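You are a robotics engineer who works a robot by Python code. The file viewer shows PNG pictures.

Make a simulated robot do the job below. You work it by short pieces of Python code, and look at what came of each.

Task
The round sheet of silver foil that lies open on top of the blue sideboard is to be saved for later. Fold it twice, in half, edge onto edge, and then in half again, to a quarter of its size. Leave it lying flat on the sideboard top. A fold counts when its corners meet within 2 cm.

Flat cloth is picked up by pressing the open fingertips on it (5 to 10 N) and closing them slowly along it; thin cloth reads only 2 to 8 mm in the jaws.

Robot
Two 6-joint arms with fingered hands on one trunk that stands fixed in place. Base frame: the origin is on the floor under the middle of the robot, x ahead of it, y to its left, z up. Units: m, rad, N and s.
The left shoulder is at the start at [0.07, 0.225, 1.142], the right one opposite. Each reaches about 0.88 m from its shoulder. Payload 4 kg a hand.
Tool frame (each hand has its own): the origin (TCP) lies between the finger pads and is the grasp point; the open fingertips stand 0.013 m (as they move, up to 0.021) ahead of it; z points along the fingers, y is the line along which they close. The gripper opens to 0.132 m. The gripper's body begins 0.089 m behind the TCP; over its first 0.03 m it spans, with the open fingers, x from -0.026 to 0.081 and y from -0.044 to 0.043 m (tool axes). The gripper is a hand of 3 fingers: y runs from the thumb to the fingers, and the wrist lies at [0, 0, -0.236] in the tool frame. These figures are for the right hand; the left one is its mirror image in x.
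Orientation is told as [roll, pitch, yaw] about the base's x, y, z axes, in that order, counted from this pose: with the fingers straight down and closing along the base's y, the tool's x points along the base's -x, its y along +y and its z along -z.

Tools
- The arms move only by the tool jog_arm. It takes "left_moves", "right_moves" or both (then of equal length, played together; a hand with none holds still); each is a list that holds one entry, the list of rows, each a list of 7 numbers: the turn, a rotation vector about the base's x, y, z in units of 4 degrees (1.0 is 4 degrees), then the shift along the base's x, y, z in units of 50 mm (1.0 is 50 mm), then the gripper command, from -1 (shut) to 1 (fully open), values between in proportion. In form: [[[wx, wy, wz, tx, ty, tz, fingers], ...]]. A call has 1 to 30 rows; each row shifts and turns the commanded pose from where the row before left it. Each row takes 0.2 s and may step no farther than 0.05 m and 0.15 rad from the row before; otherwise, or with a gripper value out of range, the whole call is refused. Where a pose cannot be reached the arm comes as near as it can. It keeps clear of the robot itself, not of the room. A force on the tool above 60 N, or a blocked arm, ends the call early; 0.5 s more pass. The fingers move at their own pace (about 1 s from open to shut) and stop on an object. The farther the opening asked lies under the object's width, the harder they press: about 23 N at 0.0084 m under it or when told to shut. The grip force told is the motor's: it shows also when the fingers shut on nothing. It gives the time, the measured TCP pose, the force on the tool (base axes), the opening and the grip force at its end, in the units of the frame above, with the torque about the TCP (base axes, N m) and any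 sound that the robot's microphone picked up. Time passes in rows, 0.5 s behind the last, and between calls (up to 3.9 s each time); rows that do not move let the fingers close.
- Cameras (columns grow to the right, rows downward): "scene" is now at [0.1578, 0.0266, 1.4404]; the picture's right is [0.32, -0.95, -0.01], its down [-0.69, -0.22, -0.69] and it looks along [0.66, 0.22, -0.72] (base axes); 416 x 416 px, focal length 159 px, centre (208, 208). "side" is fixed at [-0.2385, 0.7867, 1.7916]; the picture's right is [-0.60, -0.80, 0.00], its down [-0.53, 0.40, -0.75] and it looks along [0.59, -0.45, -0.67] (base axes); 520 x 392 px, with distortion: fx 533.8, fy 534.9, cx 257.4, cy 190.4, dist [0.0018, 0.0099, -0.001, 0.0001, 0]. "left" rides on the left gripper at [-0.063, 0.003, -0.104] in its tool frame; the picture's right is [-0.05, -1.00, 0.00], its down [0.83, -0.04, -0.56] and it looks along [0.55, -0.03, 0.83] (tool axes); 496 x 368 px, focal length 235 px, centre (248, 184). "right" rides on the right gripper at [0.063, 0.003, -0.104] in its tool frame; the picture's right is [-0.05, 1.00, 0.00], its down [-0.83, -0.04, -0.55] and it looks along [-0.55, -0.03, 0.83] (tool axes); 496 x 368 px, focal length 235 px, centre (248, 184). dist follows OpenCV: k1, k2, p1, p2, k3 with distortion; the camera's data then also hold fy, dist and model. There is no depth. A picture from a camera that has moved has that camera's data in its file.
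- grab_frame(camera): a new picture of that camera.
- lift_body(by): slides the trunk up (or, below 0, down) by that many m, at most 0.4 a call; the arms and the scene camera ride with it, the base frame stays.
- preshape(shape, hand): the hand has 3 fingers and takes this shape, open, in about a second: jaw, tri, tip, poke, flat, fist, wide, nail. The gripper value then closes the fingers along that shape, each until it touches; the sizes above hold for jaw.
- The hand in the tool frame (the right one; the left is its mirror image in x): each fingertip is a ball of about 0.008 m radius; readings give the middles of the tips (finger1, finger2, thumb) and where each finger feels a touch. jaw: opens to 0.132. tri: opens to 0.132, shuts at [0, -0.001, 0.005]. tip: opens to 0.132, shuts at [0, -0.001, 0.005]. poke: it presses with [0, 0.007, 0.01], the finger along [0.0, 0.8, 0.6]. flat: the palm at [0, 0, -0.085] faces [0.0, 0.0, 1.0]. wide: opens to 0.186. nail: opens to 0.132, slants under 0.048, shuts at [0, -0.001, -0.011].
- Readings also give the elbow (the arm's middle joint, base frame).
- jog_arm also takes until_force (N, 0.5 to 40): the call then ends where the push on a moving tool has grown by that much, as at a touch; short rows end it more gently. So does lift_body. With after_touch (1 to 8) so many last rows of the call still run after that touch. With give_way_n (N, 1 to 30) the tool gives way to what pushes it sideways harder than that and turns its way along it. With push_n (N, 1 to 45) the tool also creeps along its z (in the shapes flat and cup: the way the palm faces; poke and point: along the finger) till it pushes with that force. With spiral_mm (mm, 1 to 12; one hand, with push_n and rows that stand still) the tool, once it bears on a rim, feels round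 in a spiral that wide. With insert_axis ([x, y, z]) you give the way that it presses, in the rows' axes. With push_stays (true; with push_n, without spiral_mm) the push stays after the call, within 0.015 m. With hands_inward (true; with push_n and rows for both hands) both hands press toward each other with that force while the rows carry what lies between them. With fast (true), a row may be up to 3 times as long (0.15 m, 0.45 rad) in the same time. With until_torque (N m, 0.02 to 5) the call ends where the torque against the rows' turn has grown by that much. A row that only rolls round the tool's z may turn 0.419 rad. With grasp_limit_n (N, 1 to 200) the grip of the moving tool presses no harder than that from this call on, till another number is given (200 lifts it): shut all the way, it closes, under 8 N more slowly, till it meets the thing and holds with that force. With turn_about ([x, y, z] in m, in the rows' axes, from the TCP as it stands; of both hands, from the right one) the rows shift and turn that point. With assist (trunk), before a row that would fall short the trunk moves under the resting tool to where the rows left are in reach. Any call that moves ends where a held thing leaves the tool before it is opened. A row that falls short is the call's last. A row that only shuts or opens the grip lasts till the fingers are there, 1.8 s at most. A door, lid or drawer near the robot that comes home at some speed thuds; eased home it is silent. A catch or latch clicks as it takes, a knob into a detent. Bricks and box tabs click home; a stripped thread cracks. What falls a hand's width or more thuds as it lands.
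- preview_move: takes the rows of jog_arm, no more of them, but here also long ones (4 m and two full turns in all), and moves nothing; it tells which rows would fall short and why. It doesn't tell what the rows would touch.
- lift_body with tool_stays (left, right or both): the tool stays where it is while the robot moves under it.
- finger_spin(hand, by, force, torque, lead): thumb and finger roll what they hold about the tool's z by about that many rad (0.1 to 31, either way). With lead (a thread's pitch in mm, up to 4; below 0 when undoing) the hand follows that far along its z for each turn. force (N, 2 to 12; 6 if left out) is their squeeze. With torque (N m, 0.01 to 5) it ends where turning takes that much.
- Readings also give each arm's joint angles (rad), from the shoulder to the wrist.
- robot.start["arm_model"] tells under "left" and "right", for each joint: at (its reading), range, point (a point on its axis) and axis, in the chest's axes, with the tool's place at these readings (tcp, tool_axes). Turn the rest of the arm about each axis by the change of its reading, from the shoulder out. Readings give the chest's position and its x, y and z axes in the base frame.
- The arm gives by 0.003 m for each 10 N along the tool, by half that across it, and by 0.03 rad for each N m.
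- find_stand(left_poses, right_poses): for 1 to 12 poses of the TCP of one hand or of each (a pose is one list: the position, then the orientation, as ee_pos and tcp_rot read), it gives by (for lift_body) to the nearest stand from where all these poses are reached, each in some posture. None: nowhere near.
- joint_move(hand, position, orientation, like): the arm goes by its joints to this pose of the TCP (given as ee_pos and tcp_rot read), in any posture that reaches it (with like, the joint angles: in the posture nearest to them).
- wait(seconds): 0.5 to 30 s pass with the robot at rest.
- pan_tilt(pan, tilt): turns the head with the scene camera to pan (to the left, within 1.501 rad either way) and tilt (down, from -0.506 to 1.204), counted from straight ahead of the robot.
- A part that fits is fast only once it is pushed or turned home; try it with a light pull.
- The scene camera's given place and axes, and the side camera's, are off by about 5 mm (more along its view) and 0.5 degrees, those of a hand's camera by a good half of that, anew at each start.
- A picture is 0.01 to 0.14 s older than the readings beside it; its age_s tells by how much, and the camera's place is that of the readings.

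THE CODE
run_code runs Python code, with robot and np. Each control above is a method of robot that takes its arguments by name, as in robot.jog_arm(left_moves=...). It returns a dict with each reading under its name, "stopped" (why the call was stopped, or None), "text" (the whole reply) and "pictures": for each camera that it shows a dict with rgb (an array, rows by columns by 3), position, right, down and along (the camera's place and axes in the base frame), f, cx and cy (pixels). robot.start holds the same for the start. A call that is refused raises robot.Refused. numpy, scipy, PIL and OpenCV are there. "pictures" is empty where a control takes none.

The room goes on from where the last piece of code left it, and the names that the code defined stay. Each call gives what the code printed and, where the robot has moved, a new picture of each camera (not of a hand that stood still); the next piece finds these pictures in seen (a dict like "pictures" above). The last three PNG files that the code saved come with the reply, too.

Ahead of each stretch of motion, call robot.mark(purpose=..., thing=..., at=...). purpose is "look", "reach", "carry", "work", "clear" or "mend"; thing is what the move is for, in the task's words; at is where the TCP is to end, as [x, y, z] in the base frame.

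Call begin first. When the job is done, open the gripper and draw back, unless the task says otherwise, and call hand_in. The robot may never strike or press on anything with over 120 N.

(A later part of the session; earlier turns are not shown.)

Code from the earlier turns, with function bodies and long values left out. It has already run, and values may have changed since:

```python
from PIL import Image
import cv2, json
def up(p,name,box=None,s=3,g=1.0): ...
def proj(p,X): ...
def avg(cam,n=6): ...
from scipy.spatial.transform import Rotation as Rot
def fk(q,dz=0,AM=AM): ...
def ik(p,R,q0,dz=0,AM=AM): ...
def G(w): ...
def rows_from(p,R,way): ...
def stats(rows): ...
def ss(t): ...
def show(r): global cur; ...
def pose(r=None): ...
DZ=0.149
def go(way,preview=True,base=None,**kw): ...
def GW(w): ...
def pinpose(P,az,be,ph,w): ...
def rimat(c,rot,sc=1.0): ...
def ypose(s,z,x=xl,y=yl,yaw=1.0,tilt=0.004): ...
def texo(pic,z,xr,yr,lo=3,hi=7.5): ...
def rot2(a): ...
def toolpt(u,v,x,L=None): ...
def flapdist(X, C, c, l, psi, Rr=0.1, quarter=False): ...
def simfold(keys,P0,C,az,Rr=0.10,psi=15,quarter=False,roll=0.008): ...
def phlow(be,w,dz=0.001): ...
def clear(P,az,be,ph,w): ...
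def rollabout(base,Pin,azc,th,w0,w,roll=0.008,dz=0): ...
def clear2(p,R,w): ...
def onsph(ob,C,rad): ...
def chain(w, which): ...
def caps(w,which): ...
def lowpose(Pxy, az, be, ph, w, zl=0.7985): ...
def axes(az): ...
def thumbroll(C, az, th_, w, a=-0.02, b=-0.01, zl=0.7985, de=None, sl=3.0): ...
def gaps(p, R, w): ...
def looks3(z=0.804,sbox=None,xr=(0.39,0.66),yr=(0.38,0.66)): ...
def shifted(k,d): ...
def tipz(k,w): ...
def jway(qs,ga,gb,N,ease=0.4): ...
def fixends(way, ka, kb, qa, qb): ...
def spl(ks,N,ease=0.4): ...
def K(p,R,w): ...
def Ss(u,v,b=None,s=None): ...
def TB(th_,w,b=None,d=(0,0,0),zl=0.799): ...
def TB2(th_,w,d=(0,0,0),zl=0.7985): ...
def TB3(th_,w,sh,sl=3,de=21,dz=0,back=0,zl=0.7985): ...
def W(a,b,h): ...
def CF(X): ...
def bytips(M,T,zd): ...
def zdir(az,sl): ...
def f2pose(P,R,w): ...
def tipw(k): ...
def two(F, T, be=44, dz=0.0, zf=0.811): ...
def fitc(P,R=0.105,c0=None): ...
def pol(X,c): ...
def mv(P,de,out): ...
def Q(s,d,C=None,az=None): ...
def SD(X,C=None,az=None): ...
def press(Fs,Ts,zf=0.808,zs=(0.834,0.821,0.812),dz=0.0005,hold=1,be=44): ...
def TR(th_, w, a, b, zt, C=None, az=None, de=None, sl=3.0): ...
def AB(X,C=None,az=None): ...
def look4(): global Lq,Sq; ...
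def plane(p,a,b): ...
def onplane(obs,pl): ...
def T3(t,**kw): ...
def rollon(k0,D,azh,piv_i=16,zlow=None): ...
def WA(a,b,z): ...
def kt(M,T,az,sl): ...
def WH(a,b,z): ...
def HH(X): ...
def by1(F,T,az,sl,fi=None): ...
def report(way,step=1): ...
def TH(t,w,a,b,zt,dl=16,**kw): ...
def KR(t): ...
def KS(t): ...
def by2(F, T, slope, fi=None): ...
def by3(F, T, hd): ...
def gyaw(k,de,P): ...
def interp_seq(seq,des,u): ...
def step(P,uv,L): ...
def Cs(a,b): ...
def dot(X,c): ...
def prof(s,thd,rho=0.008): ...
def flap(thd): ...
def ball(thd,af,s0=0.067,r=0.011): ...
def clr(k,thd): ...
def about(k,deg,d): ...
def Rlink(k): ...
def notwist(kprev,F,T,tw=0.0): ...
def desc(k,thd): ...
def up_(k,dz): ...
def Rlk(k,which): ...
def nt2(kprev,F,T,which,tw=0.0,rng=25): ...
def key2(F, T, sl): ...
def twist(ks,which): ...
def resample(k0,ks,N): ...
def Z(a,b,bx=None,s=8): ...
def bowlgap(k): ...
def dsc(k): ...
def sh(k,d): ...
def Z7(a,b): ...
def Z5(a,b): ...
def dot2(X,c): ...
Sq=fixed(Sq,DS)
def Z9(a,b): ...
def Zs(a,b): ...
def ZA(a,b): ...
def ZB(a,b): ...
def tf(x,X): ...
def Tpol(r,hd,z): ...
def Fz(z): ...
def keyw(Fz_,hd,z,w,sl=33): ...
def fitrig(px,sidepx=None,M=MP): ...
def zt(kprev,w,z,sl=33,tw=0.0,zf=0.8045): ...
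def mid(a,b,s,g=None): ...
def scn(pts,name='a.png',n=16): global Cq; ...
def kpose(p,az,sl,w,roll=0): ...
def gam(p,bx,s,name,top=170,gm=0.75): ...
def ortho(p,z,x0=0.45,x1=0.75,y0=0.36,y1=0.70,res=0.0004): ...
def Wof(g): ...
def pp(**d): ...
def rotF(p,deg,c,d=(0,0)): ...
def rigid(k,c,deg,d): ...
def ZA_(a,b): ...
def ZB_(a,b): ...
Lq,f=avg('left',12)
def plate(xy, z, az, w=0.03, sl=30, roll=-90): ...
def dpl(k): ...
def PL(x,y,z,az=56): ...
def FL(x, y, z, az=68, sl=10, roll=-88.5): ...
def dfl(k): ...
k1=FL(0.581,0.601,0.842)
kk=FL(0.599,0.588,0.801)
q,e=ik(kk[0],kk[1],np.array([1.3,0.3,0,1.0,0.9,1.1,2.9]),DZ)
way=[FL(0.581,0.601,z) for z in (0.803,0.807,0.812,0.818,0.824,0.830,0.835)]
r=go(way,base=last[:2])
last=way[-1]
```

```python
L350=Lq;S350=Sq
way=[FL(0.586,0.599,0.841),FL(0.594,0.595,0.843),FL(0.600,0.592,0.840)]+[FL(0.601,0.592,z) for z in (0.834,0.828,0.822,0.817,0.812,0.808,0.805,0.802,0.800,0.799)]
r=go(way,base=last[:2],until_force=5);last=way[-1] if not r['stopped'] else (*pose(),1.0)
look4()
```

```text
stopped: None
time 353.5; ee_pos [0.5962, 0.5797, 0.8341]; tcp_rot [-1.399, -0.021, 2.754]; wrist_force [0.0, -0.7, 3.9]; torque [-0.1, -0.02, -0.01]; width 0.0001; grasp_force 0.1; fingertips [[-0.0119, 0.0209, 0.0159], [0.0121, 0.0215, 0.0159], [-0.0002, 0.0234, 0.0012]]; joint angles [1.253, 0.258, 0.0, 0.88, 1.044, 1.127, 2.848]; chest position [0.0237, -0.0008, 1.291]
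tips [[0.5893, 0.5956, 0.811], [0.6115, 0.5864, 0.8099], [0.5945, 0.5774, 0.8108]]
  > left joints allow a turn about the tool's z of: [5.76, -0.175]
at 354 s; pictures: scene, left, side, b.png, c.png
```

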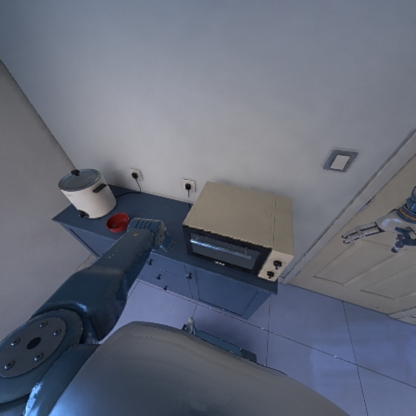

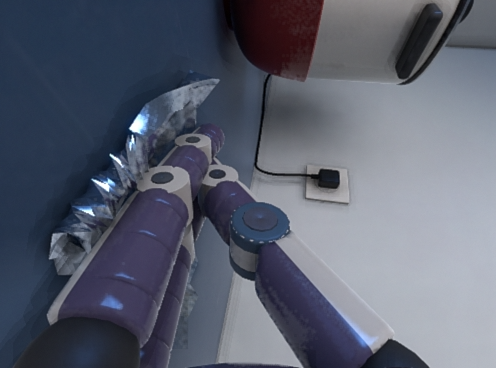

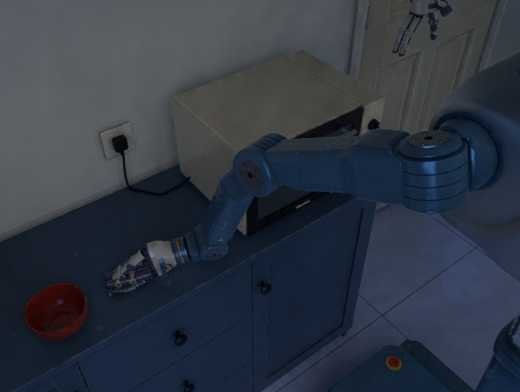

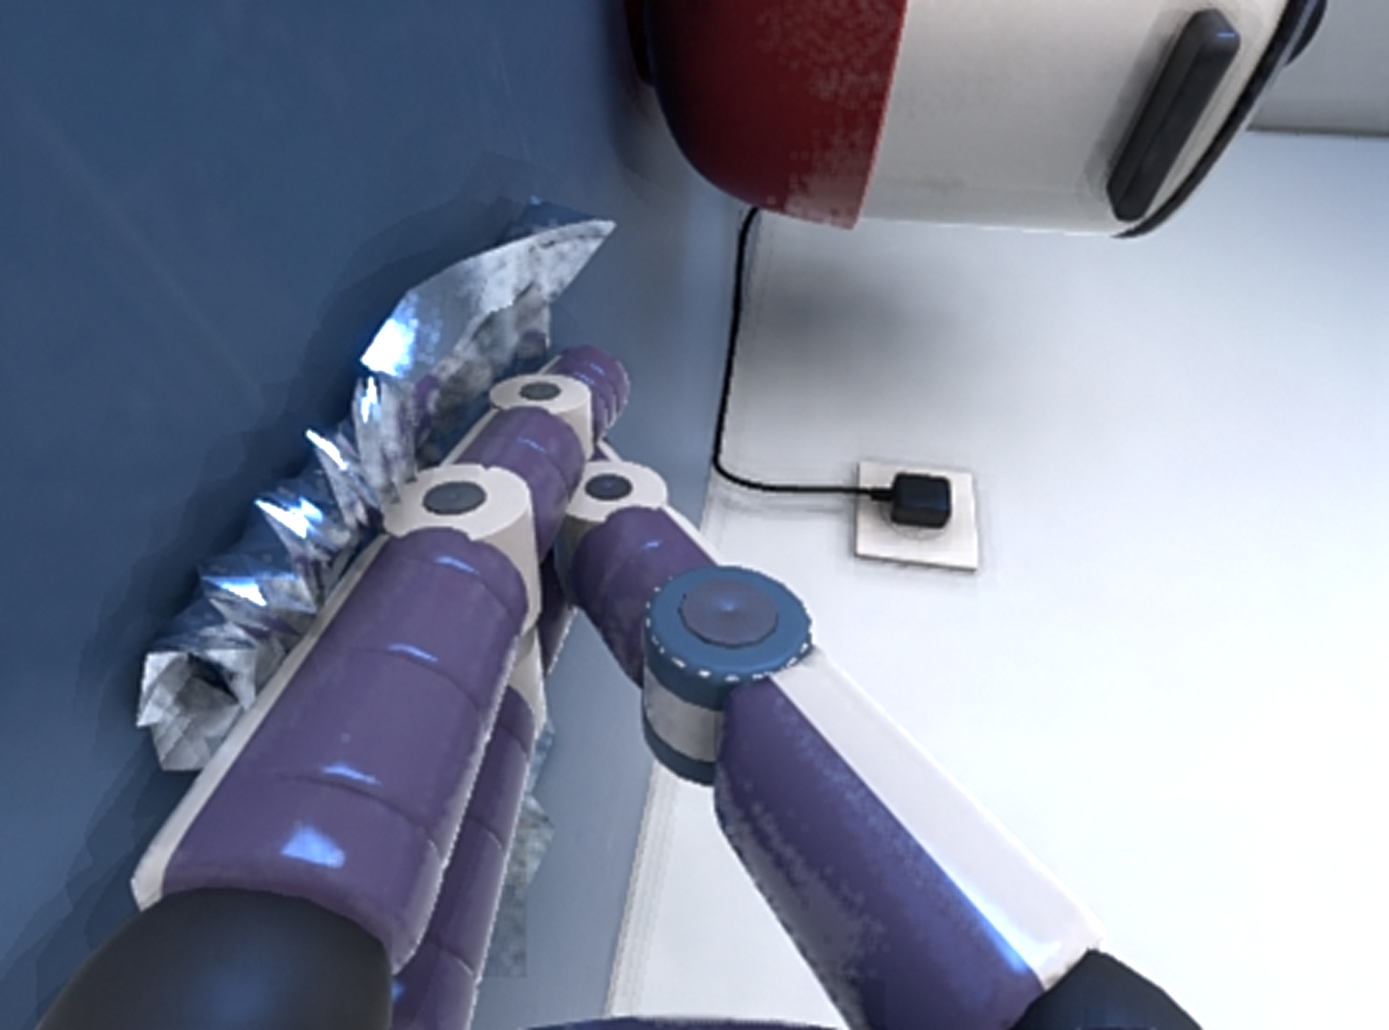

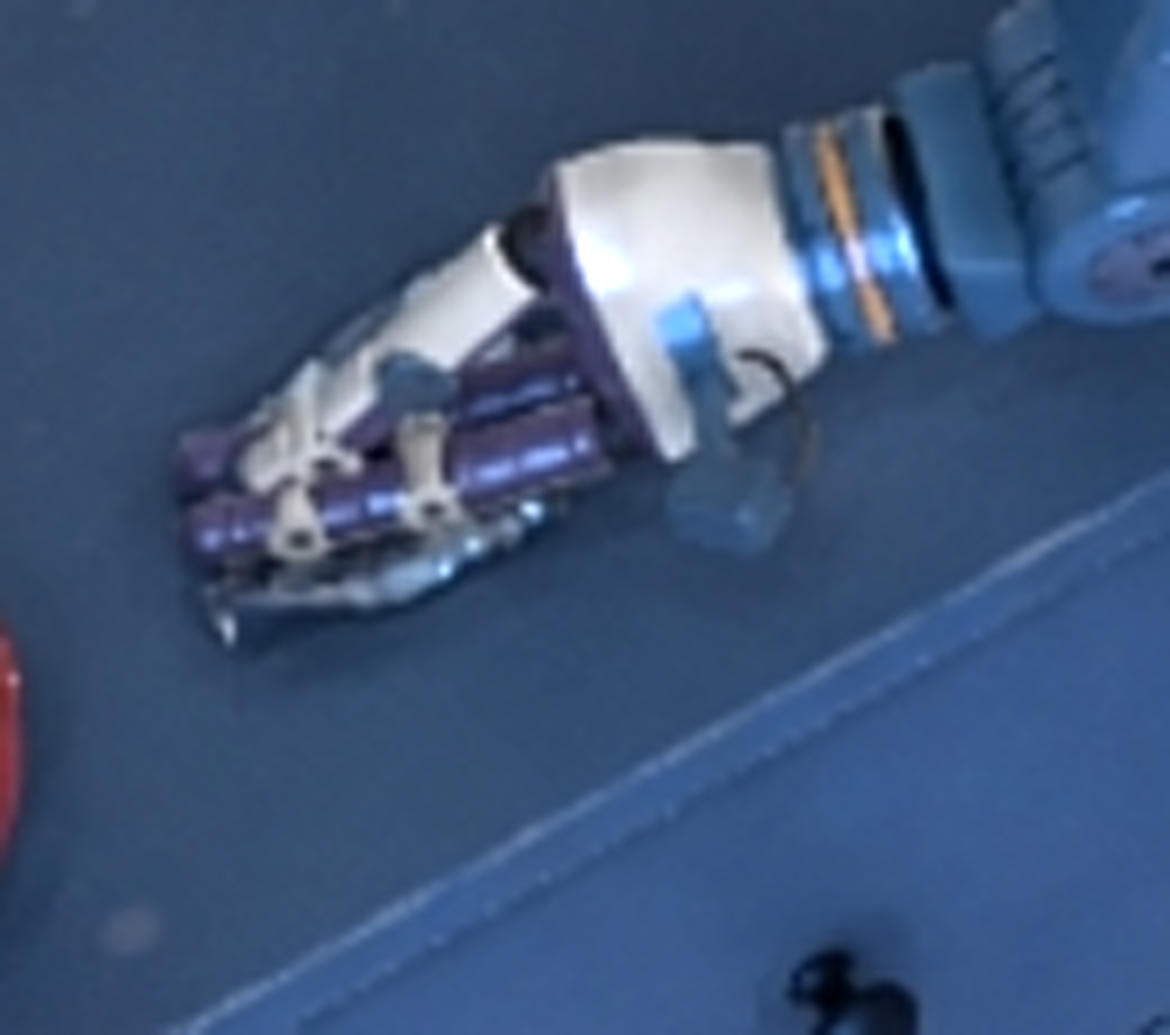

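```python
kM=key2((0.566,0.566,0.895),(0.612,0.470,0.905),33);kM=(kM[0],kM[1],1.0)
print(kM[0],bowlgap(kM),gaps(kM[0],kM[1],0.13))
ku=FL(0.601,0.592,0.835)
w1=[FL(0.601,0.592,z) for z in (0.802,0.806,0.811,0.818,0.826,0.835)]
km=mid(ku,kM,0.3);km=(km[0]+[0,0,0.018],km[1],1.0)
w2=spl([ku,km,kM],17)
for k in w2[::2]:
    q,e=ik(k[0],k[1],np.array([1.6,0.5,0,1.3,0.5,0.8,2.]),DZ);print(k[0].round(3),q.round(2),round(e,4),gaps(k[0],k[1],0.03),bowlgap((k[0],k[1],GW(0.03))))
print(stats(rows_from(*last[:2],w1+w2)))
```

```text
[0.58785286 0.51856129 0.90770586] nan ([0.107, 0.087, 0.13, 0.133, 0.198, 0.151], 0.16)
[0.597 0.579 0.874] [1.43 0.3  0.   1.13 0.92 1.19 2.86] 0.0 ([0.023, 0.021, 0.106, 0.043, 0.058, 0.051], 0.049) 0.058
[0.596 0.573 0.884] [1.47 0.33 0.   1.25 0.76 1.25 2.78] 0.0 ([0.036, 0.03, 0.115, 0.049, 0.076, 0.06], 0.057) 0.06
[0.595 0.565 0.896] [1.53 0.38 0.   1.38 0.57 1.3  2.65] 0.0 ([0.053, 0.043, 0.125, 0.058, 0.099, 0.071], 0.073) 0.064
[0.594 0.557 0.905] [1.6  0.45 0.   1.5  0.37 1.33 2.46] 0.0 ([0.071, 0.056, 0.133, 0.07, 0.123, 0.085], 0.097) 0.07
[0.592 0.548 0.91 ] [1.67 0.54 0.   1.6  0.16 1.31 2.22] 0.0 ([0.088, 0.07, 0.139, 0.083, 0.146, 0.099], 0.12) 0.076
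[0.591 0.539 0.911] [ 1.75  0.64  0.    1.67 -0.03  1.23  1.96] 0.0 ([0.099, 0.079, 0.138, 0.097, 0.165, 0.115], 0.14) 0.082
[0.59  0.531 0.911] [ 1.83  0.73  0.    1.72 -0.15  1.11  1.7 ] 0.0 ([0.105, 0.084, 0.134, 0.111, 0.181, 0.129], 0.152) 0.089
[0.589 0.524 0.909] [ 1.9   0.79  0.    1.75 -0.22  0.97  1.46] 0.0 ([0.107, 0.086, 0.13, 0.123, 0.192, 0.141], 0.158) 0.094
[0.588 0.519 0.908] [ 1.96  0.83  0.    1.76 -0.23  0.85  1.27] 0.0 ([0.107, 0.087, 0.127, 0.133, 0.198, 0.151], 0.16) 0.097
n 23 max turn 0.140 max step 0.0090
at 354 s; pictures: none, as the robot has not moved
```

```python
robot.mark(purpose="reach",thing="folded foil, to press across it",at=kM[0].tolist())
way=w1+w2
r=go(way,base=last[:2]);last=way[-1]
r=robot.preshape(shape='wide',hand='left');show(r)
look4();LA=Lq;SA=Sq
```

```text
stopped: None
time 359.1; ee_pos [0.5874, 0.5171, 0.9077]; tcp_rot [0.005, -0.997, 0.389]; wrist_force [0.7, 0.7, -0.3]; torque [0.02, 0.01, 0.0]; width 0.0001; grasp_force 0.0; fingertips [[-0.012, 0.0232, 0.0157], [0.0116, 0.0239, 0.0156], [-0.0003, 0.024, 0.001]]; joint angles [1.95, 0.824, 0.0, 1.754, -0.234, 0.852, 1.283]; chest position [0.0229, 0.0002, 1.2915]
tips [[0.5967, 0.5461, 0.9093], [0.5845, 0.5418, 0.8896], [0.5791, 0.5397, 0.9075]]
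  > left joints allow a turn about the tool's z of: [4.363, -1.571]
stopped: None
time 360.0; ee_pos [0.5874, 0.5173, 0.9077]; tcp_rot [0.003, -0.997, 0.391]; wrist_force [-0.6, 0.6, -0.8]; torque [0.01, -0.01, 0.02]; width 0.1635; grasp_force 0.1; fingertips [[-0.0121, 0.0981, -0.0096], [0.0125, 0.0984, -0.0099], [0.0, -0.0935, -0.0075]]; joint angles [1.95, 0.824, 0.0, 1.754, -0.234, 0.852, 1.285]; chest position [0.0229, 0.0003, 1.2915]
tips [[0.5484, 0.6073, 0.9232], [0.5357, 0.6024, 0.9027], [0.6174, 0.4285, 0.9116]]
at 360 s; pictures: scene, left, side, b.png, c.png
```

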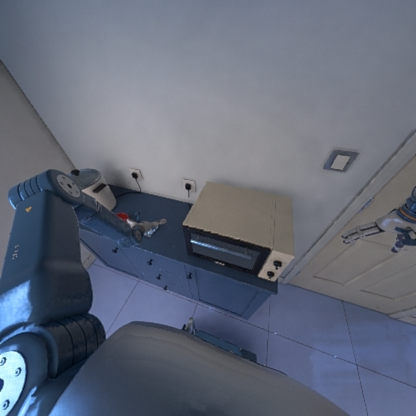

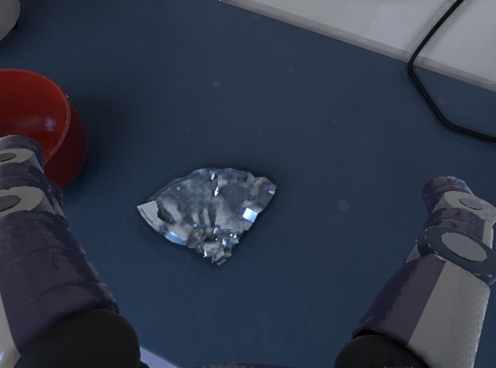

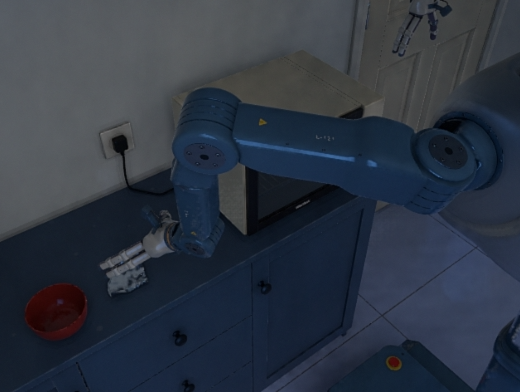

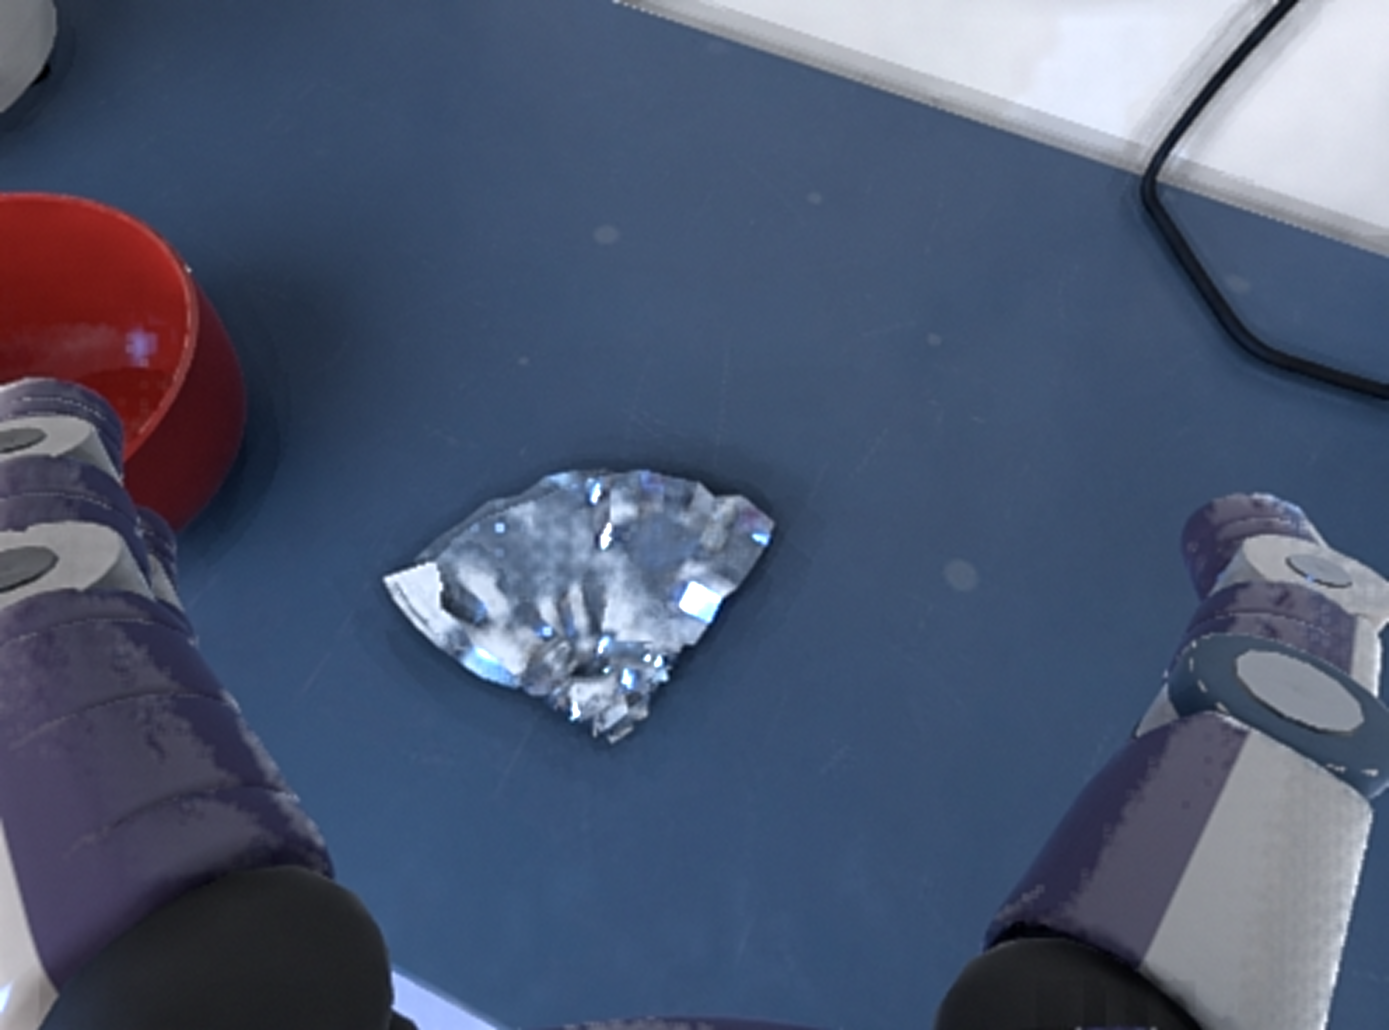

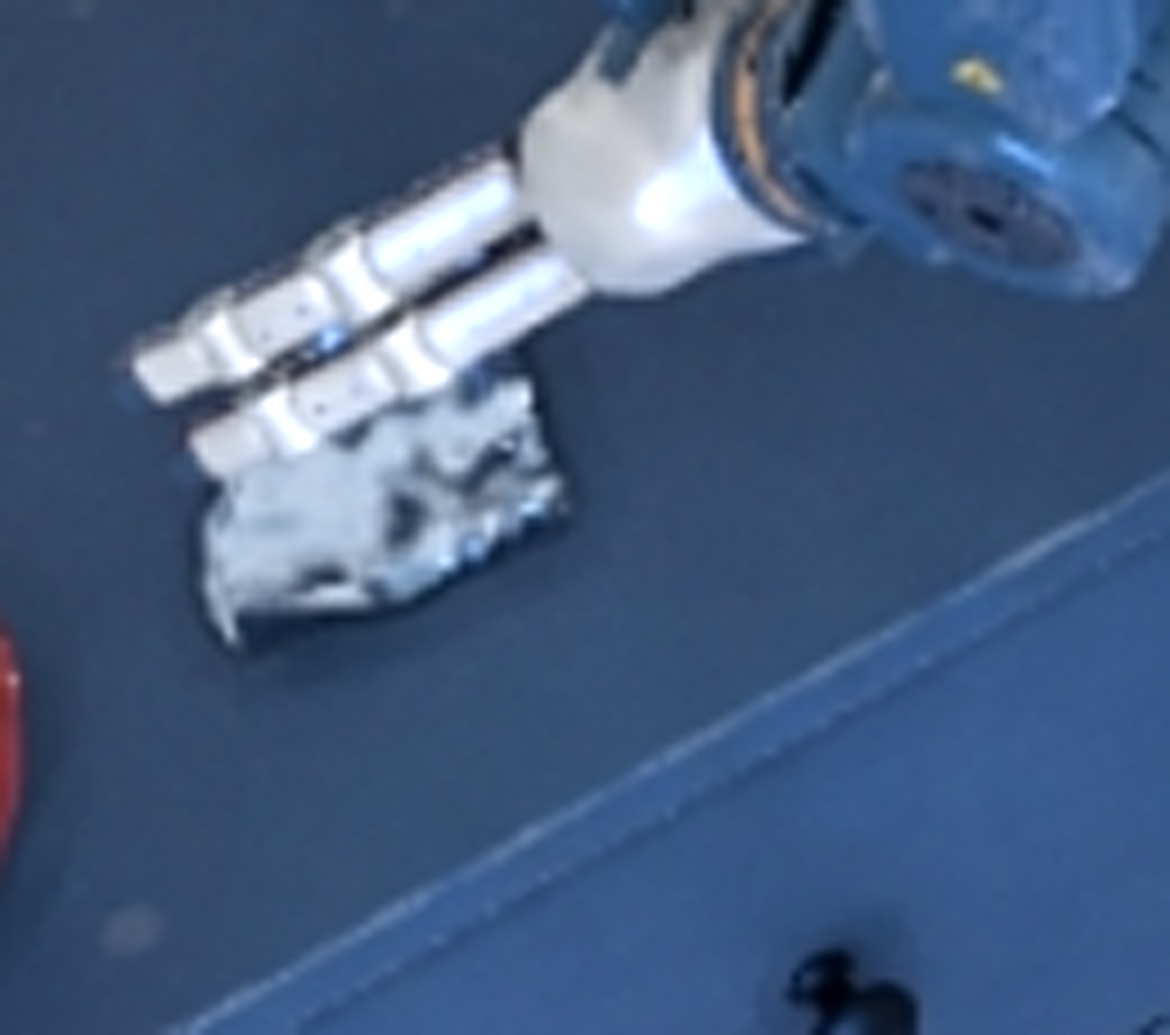

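```python
LA,_=avg('left',8);Lq=LA
BXA=(130,155,290,275)
gam(LA,BXA,9,'a.png',top=200,gm=0.7)
Image.fromarray(ortho(LA,0.81,0.50,0.67,0.47,0.64,0.00017)).save('b.png')
print(LA['position'])
```

```text
[0.5368 0.4984 1.0171]
at 360 s; pictures: a.png, b.png
```

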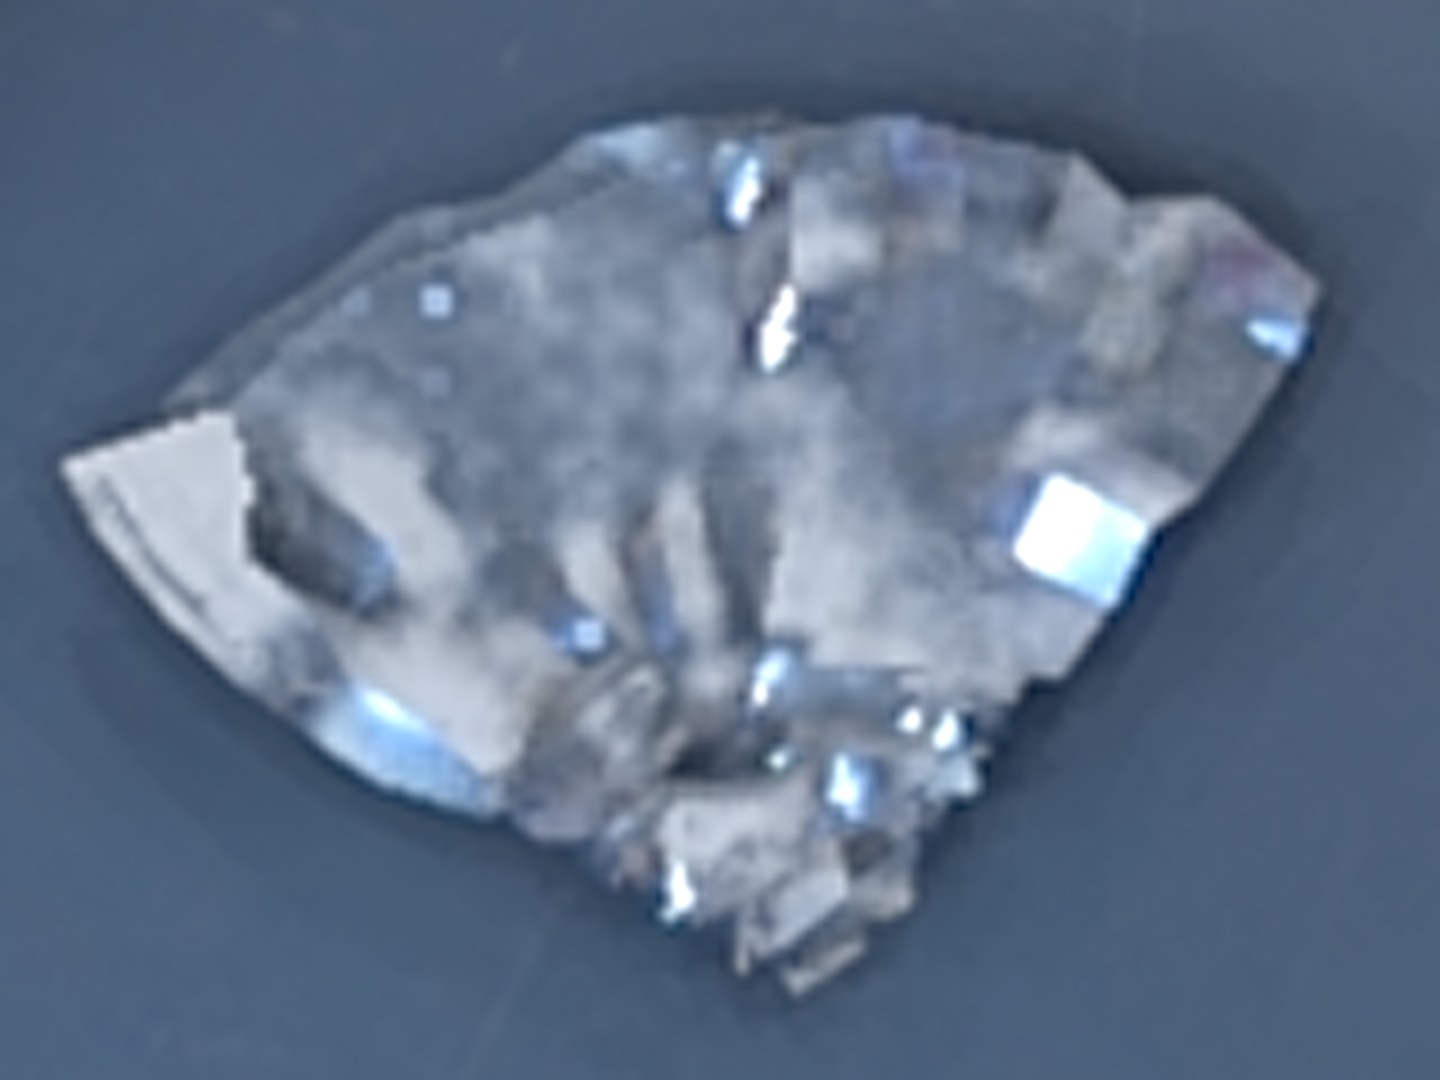

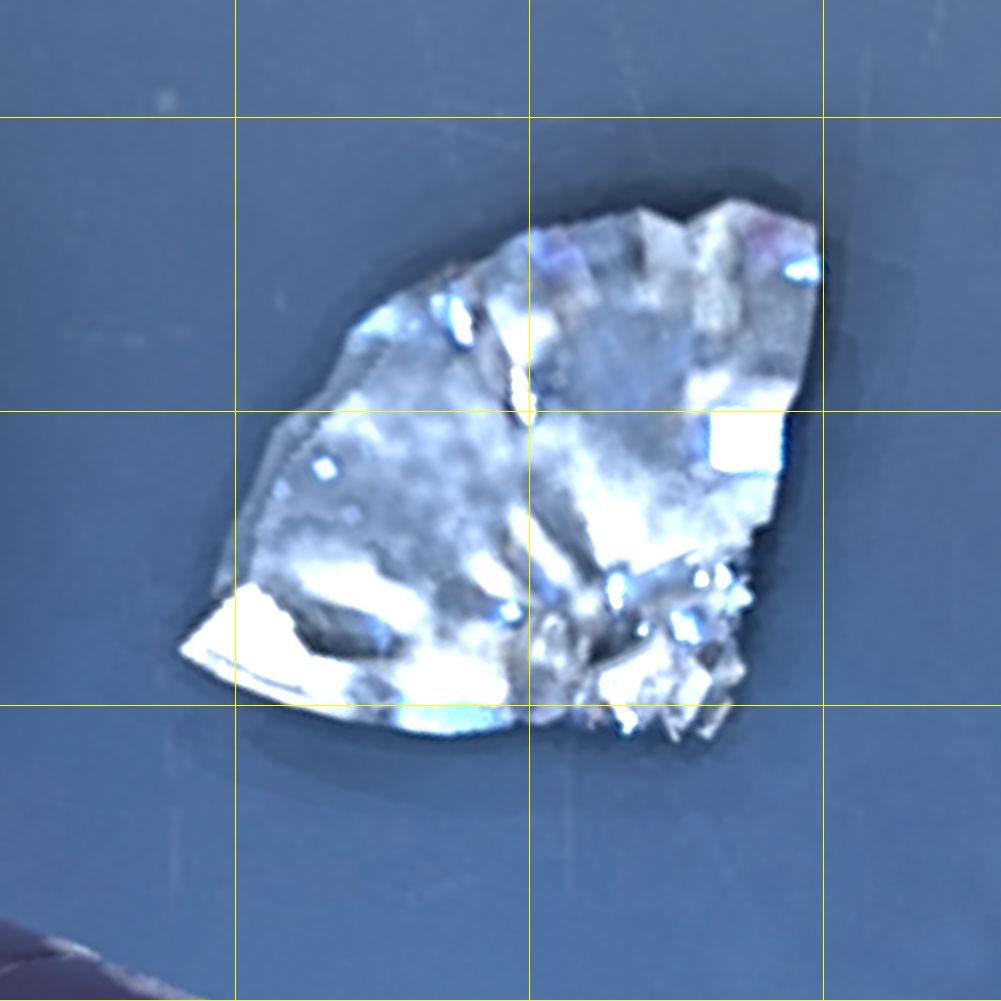

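```python
pg=np.array([(180,650),(215,590),(272,430),(325,390),(352,328),(450,275),(530,230),(642,206),(690,218),(733,200),(817,225),(820,275),(800,390),(770,520),(750,600),(745,680),(710,738),(530,722),(450,735),(330,715)],float)*0.00017
from scipy.spatial import ConvexHull
print('area',cv2.contourArea(pg.astype(np.float32)),'hull',ConvexHull(pg).volume,np.pi*0.107**2/4)
CAM=np.array([-0.063,0.003,-0.104])
def kcam(c,az,sl,roll,w=0.04):
    k=kpose((0,0,0),az,sl,w,roll);return (np.array(c)-k[1]@CAM,k[1],k[2])
for az in (40,48,55,62):
  for roll in (150,180):
    k=kcam((0.55,0.425,0.848),az,28,roll)
    q,e=ik(k[0],k[1],np.array([1.7,0.5,0,1.4,0.5,0.8,-1.5]),DZ);print(az,roll,k[0].round(3),q.round(2),round(e,4),gaps(k[0],k[1],0.04))
```

```text
area 0.007064634080437719 hull 0.007242455600000001 0.008992023572737385
40 150 [0.618 0.526 0.846] [ 1.62  0.44  0.    1.45  0.29  0.95 -1.1 ] 0.0 ([0.039, 0.057, 0.042, 0.045, 0.007, 0.076], 0.09)
40 180 [0.641 0.505 0.855] [ 1.63  0.37  0.    1.42  0.37  0.91 -1.66] 0.0 ([0.034, 0.055, 0.071, 0.07, 0.022, 0.085], 0.062)
48 150 [0.603 0.535 0.846] [ 1.62  0.4   0.    1.45  0.48  0.96 -1.13] 0.0 ([0.039, 0.057, 0.042, 0.045, 0.007, 0.076], 0.075)
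48 180 [0.629 0.517 0.855] [ 1.63  0.34  0.    1.4   0.57  0.91 -1.7 ] 0.0 ([0.034, 0.055, 0.071, 0.07, 0.022, 0.085], 0.05)
55 150 [0.589 0.54  0.846] [ 1.61  0.37  0.    1.44  0.64  0.96 -1.15] 0.0 ([0.039, 0.057, 0.042, 0.045, 0.007, 0.076], 0.062)
55 180 [0.617 0.526 0.855] [ 1.62  0.32  0.    1.38  0.73  0.92 -1.74] 0.0 ([0.034, 0.055, 0.071, 0.07, 0.022, 0.085], 0.041)
62 150 [0.575 0.544 0.846] [ 1.61  0.34  0.    1.43  0.81  0.97 -1.18] 0.0 ([0.039, 0.057, 0.042, 0.045, 0.007, 0.076], 0.049)
62 180 [0.604 0.534 0.855] [ 1.61  0.3   0.    1.35  0.9   0.92 -1.79] 0.0 ([0.034, 0.055, 0.071, 0.07, 0.022, 0.085], 0.033)
at 360 s; pictures: none, as the robot has not moved
```

```python
kV=kcam((0.545,0.432,0.846),48,28,172)
p0,R_=last[:2]
az0=np.degrees(np.arctan2(R_[1,2],R_[0,2]));sl0=np.degrees(np.arcsin(-R_[2,2]))
k00=kpose(p0,az0,sl0,0.04,0);ro0=np.degrees(Rot.from_matrix(R_@k00[1].T).as_rotvec()@R_[:,2]);print(az0,sl0,ro0)
N=26;way=[]
for i in range(1,N+1):
    s=0.75*i/N+0.25*ss(i/N)
    p=p0+(kV[0]-p0)*np.array([s,s,ss(np.clip((s-0.35)/0.65,0,1))])
    k=kpose(p,az0+(48-az0)*s,sl0+(28-sl0)*s,0.04,ro0+(172-ro0)*s);way.append(k)
for i,k in list(enumerate(way))[::3]+[(N-1,way[-1])]:
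    w=max(0.04,0.186-0.025*i);print(i,k[0].round(3),gaps(k[0],k[1],min(w,0.13)),bowlgap(k))
print(stats(rows_from(p0,R_,way)))
print(robot.preview_move(left_moves=[rows_from(p0,R_,way)])['text'])
```

```text
22.749986544890564 32.979761497832946 0.3921694176078823
0 [0.589 0.519 0.908] ([0.113, 0.093, 0.126, 0.13, 0.195, 0.15], 0.158) 0.093
3 [0.592 0.52  0.908] ([0.127, 0.109, 0.112, 0.12, 0.183, 0.149], 0.149) 0.095
6 [0.595 0.521 0.908] ([0.121, 0.106, 0.101, 0.112, 0.166, 0.147], 0.139) 0.102
9 [0.599 0.523 0.908] ([0.123, 0.114, 0.091, 0.11, 0.145, 0.145], 0.126) 0.108
12 [0.603 0.524 0.9  ] ([0.114, 0.113, 0.079, 0.106, 0.118, 0.136], 0.113) 0.114
15 [0.606 0.526 0.886] ([0.095, 0.102, 0.066, 0.086, 0.078, 0.12], 0.1) 0.119
18 [0.61  0.527 0.87 ] ([0.072, 0.085, 0.057, 0.067, 0.042, 0.103], 0.088) 0.125
21 [0.613 0.528 0.858] ([0.051, 0.069, 0.054, 0.058, 0.021, 0.089], 0.077) 0.132
24 [0.616 0.529 0.852] ([0.037, 0.058, 0.059, 0.06, 0.014, 0.082], 0.068) 0.139
25 [0.617 0.53  0.852] ([0.034, 0.055, 0.063, 0.062, 0.015, 0.082], 0.065) 0.14
n 26 max turn 0.121 max step 0.0056
every row is in reach
left fingertips at the last pose, as now bent (base frame): [[0.686, 0.454, 0.86], [0.691, 0.464, 0.881], [0.532, 0.58, 0.845]]
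at 360 s; pictures: scene, side
```

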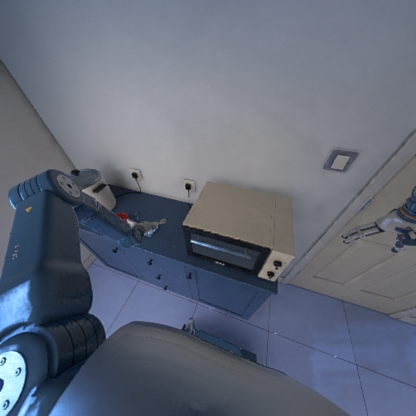

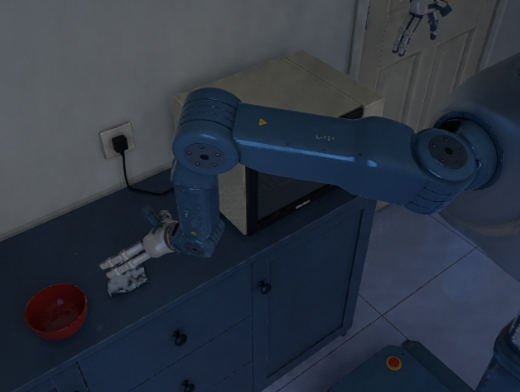

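```python
kV=kcam((0.545,0.432,0.846),48,24,172)
way=[]
for i in range(1,N+1):
    s=0.75*i/N+0.25*ss(i/N)
    p=p0+(kV[0]-p0)*np.array([s,s,ss(np.clip((s-0.35)/0.65,0,1))])
    way.append(kpose(p,az0+(48-az0)*s,sl0+(24-sl0)*s,0.04,ro0+(172-ro0)*s))
print(gaps(kV[0],kV[1],0.04))
robot.mark(purpose="look",thing="corners of the folded foil",at=kV[0].tolist())
r=go(way[:18],base=(p0,R_));last=way[17]
LB,_=avg('left',6);up(LB,'a.png',s=2.8,g=1.6)
r=go(way[18:],base=last[:2]);last=way[-1]
look4();LC,_=avg('left',8);print(LB['position'],LC['position'])
```

```text
([0.043, 0.065, 0.067, 0.064, 0.015, 0.079], 0.061)
stopped: None
time 364.2; ee_pos [0.6082, 0.5235, 0.8798]; tcp_rot [1.026, 0.5, -1.143]; wrist_force [0.5, 0.6, 0.3]; torque [0.0, -0.02, 0.0]; width 0.0387; grasp_force 0.1; fingertips [[-0.0123, 0.0264, 0.0037], [0.0112, 0.0282, 0.0051], [0.0, -0.029, 0.0034]]; joint angles [1.726, 0.482, 0.0, 1.583, 0.281, 1.009, -0.668]; chest position [0.0231, 0.0002, 1.2915]
tips [[0.6321, 0.5117, 0.892], [0.6257, 0.5309, 0.904], [0.5919, 0.5301, 0.8565]]
  > left joints allow a turn about the tool's z of: [2.269, -3.665]
stopped: None
time 366.3; ee_pos [0.6173, 0.5277, 0.859]; tcp_rot [0.306, 1.121, -1.968]; wrist_force [0.3, -0.8, 1.0]; torque [-0.01, -0.01, 0.02]; width 0.0387; grasp_force 0.1; fingertips [[-0.0123, 0.0264, 0.0037], [0.0112, 0.0282, 0.0051], [0.0, -0.029, 0.0034]]; joint angles [1.613, 0.368, 0.0, 1.431, 0.515, 1.005, -1.522]; chest position [0.0229, 0.0002, 1.2915]
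tips [[0.6379, 0.5089, 0.8498], [0.6441, 0.5182, 0.8707], [0.5969, 0.5479, 0.8538]]
  > left joints allow a turn about the tool's z of: [1.396, -4.538]
[0.5624 0.4104 0.8993] [0.5451 0.4293 0.8472]
at 366 s; pictures: scene, left, side, a.png, b.png, c.png
```

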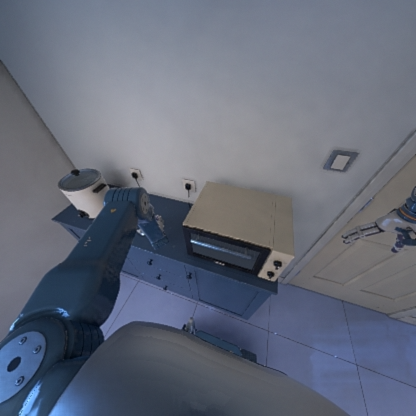

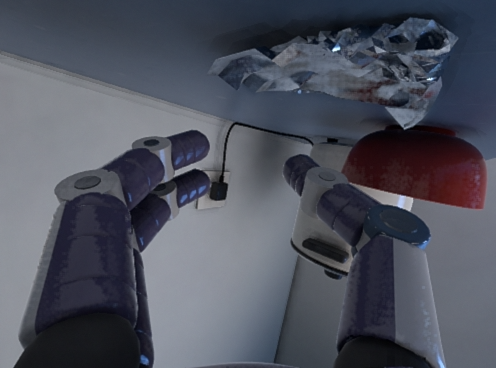

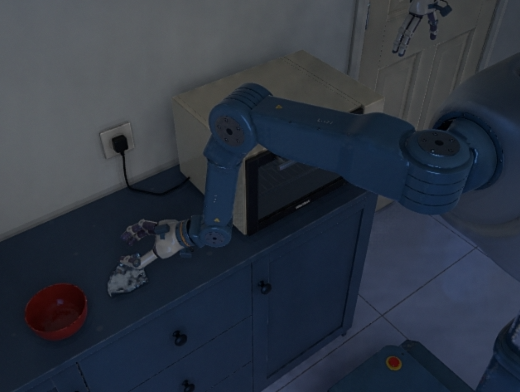

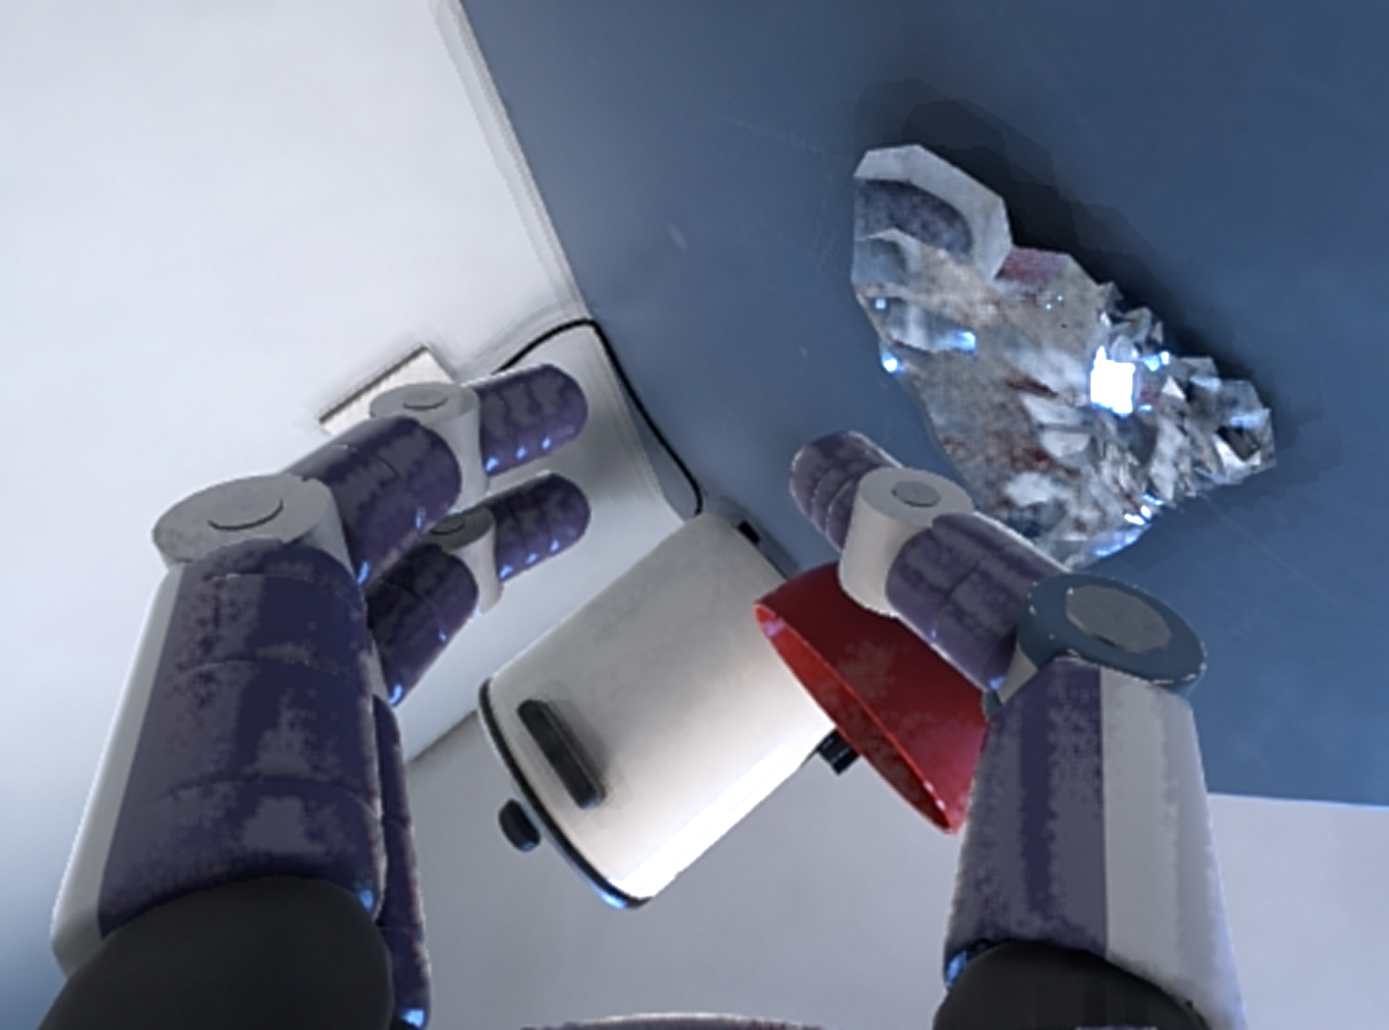

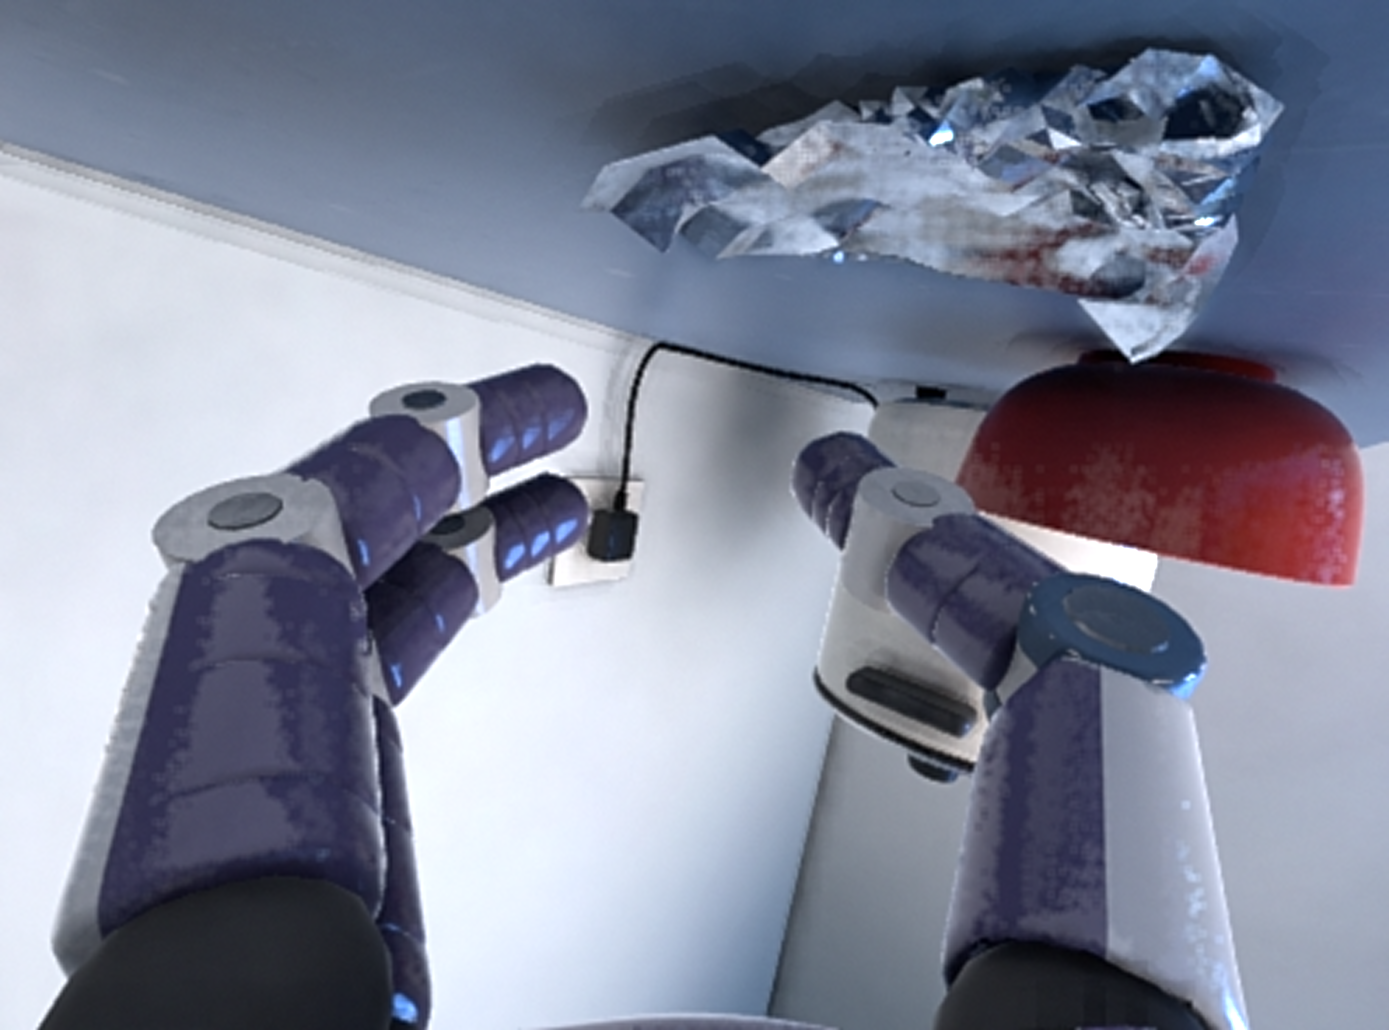

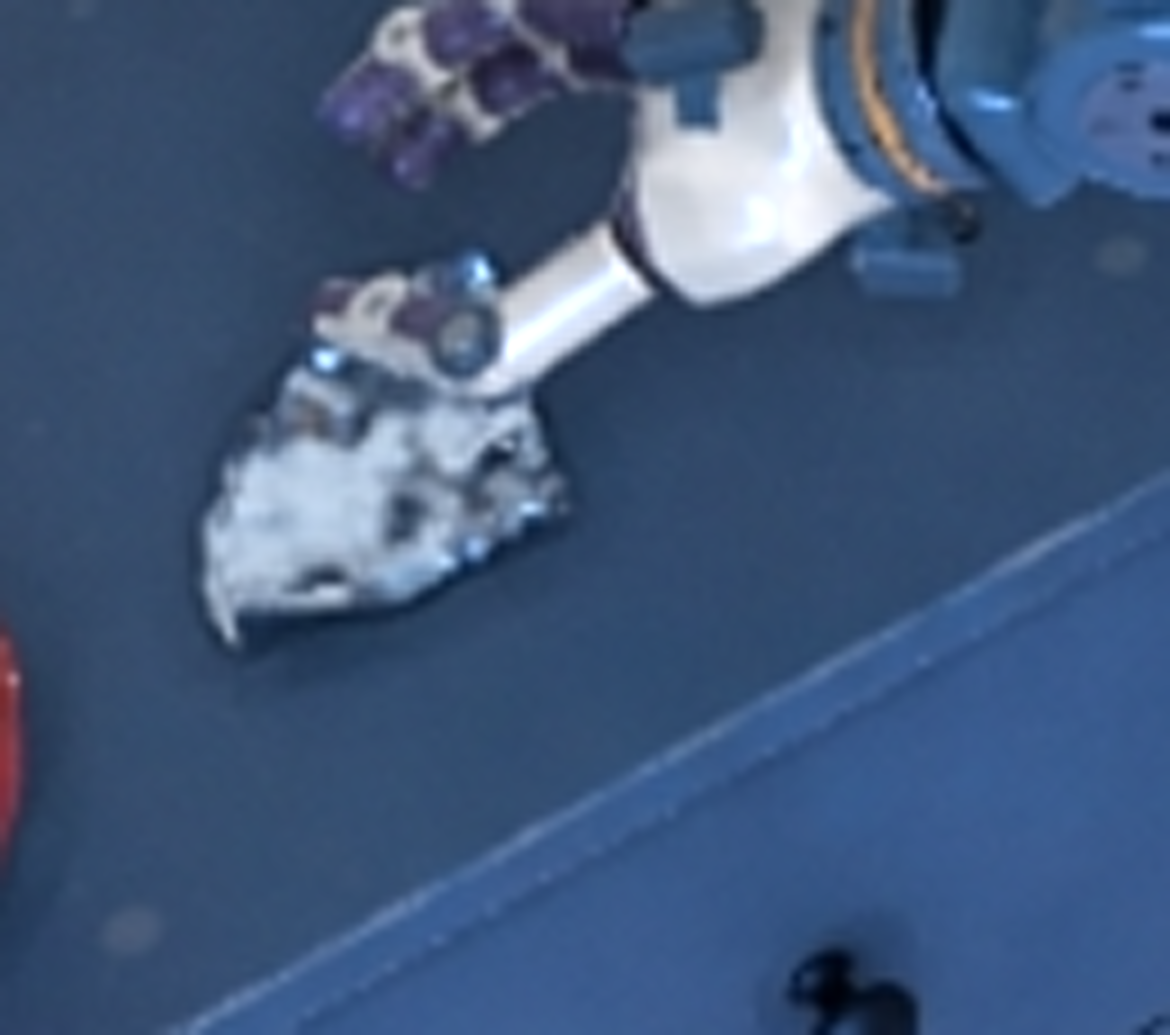

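```python
def virt(p,target,f,W=1500,H=700,name=None,top=190,gm=0.65):
    o=np.array(p['position']);a=np.array(target)-o;a/=np.linalg.norm(a);rr=np.cross(a,[0,0,1]);rr/=np.linalg.norm(rr);dn=np.cross(a,rr)
    U,V=np.meshgrid(np.arange(W)-W/2,np.arange(H)-H/2);D=a+U[...,None]/f*rr+V[...,None]/f*dn
    uv=proj(p,o+0.1*D.reshape(-1,3)).reshape(H,W,2).astype(np.float32)
    im=cv2.remap(np.asarray(p['rgb'],np.float32),uv[...,0],uv[...,1],cv2.INTER_CUBIC)
    im=(np.clip(im/top,0,1)**gm*255).astype(np.uint8)
    if name: Image.fromarray(im).save(name)
    def ob(u,v):
        w=proj(p,(o+0.1*(a+(u-W/2)/f*rr+(v-H/2)/f*dn))[None])[0];return (p,w[0],w[1])
    def pr(X):
        d=np.array(X)-o;return np.array([W/2+f*(d@rr)/(d@a),H/2+f*(d@dn)/(d@a)])
    return im,ob,pr
imC,oC,pC=virt(LC,(0.585,0.515,0.812),1500,name='a.png')
imB,oB,pB=virt(LB,(0.585,0.53,0.812),1900,H=1000,name='b.png')
imA,oA,pA=virt(LA,(0.585,0.55,0.812),2200,H=1100,name='c.png')
```

```text
at 366 s; pictures: a.png, b.png, c.png
```

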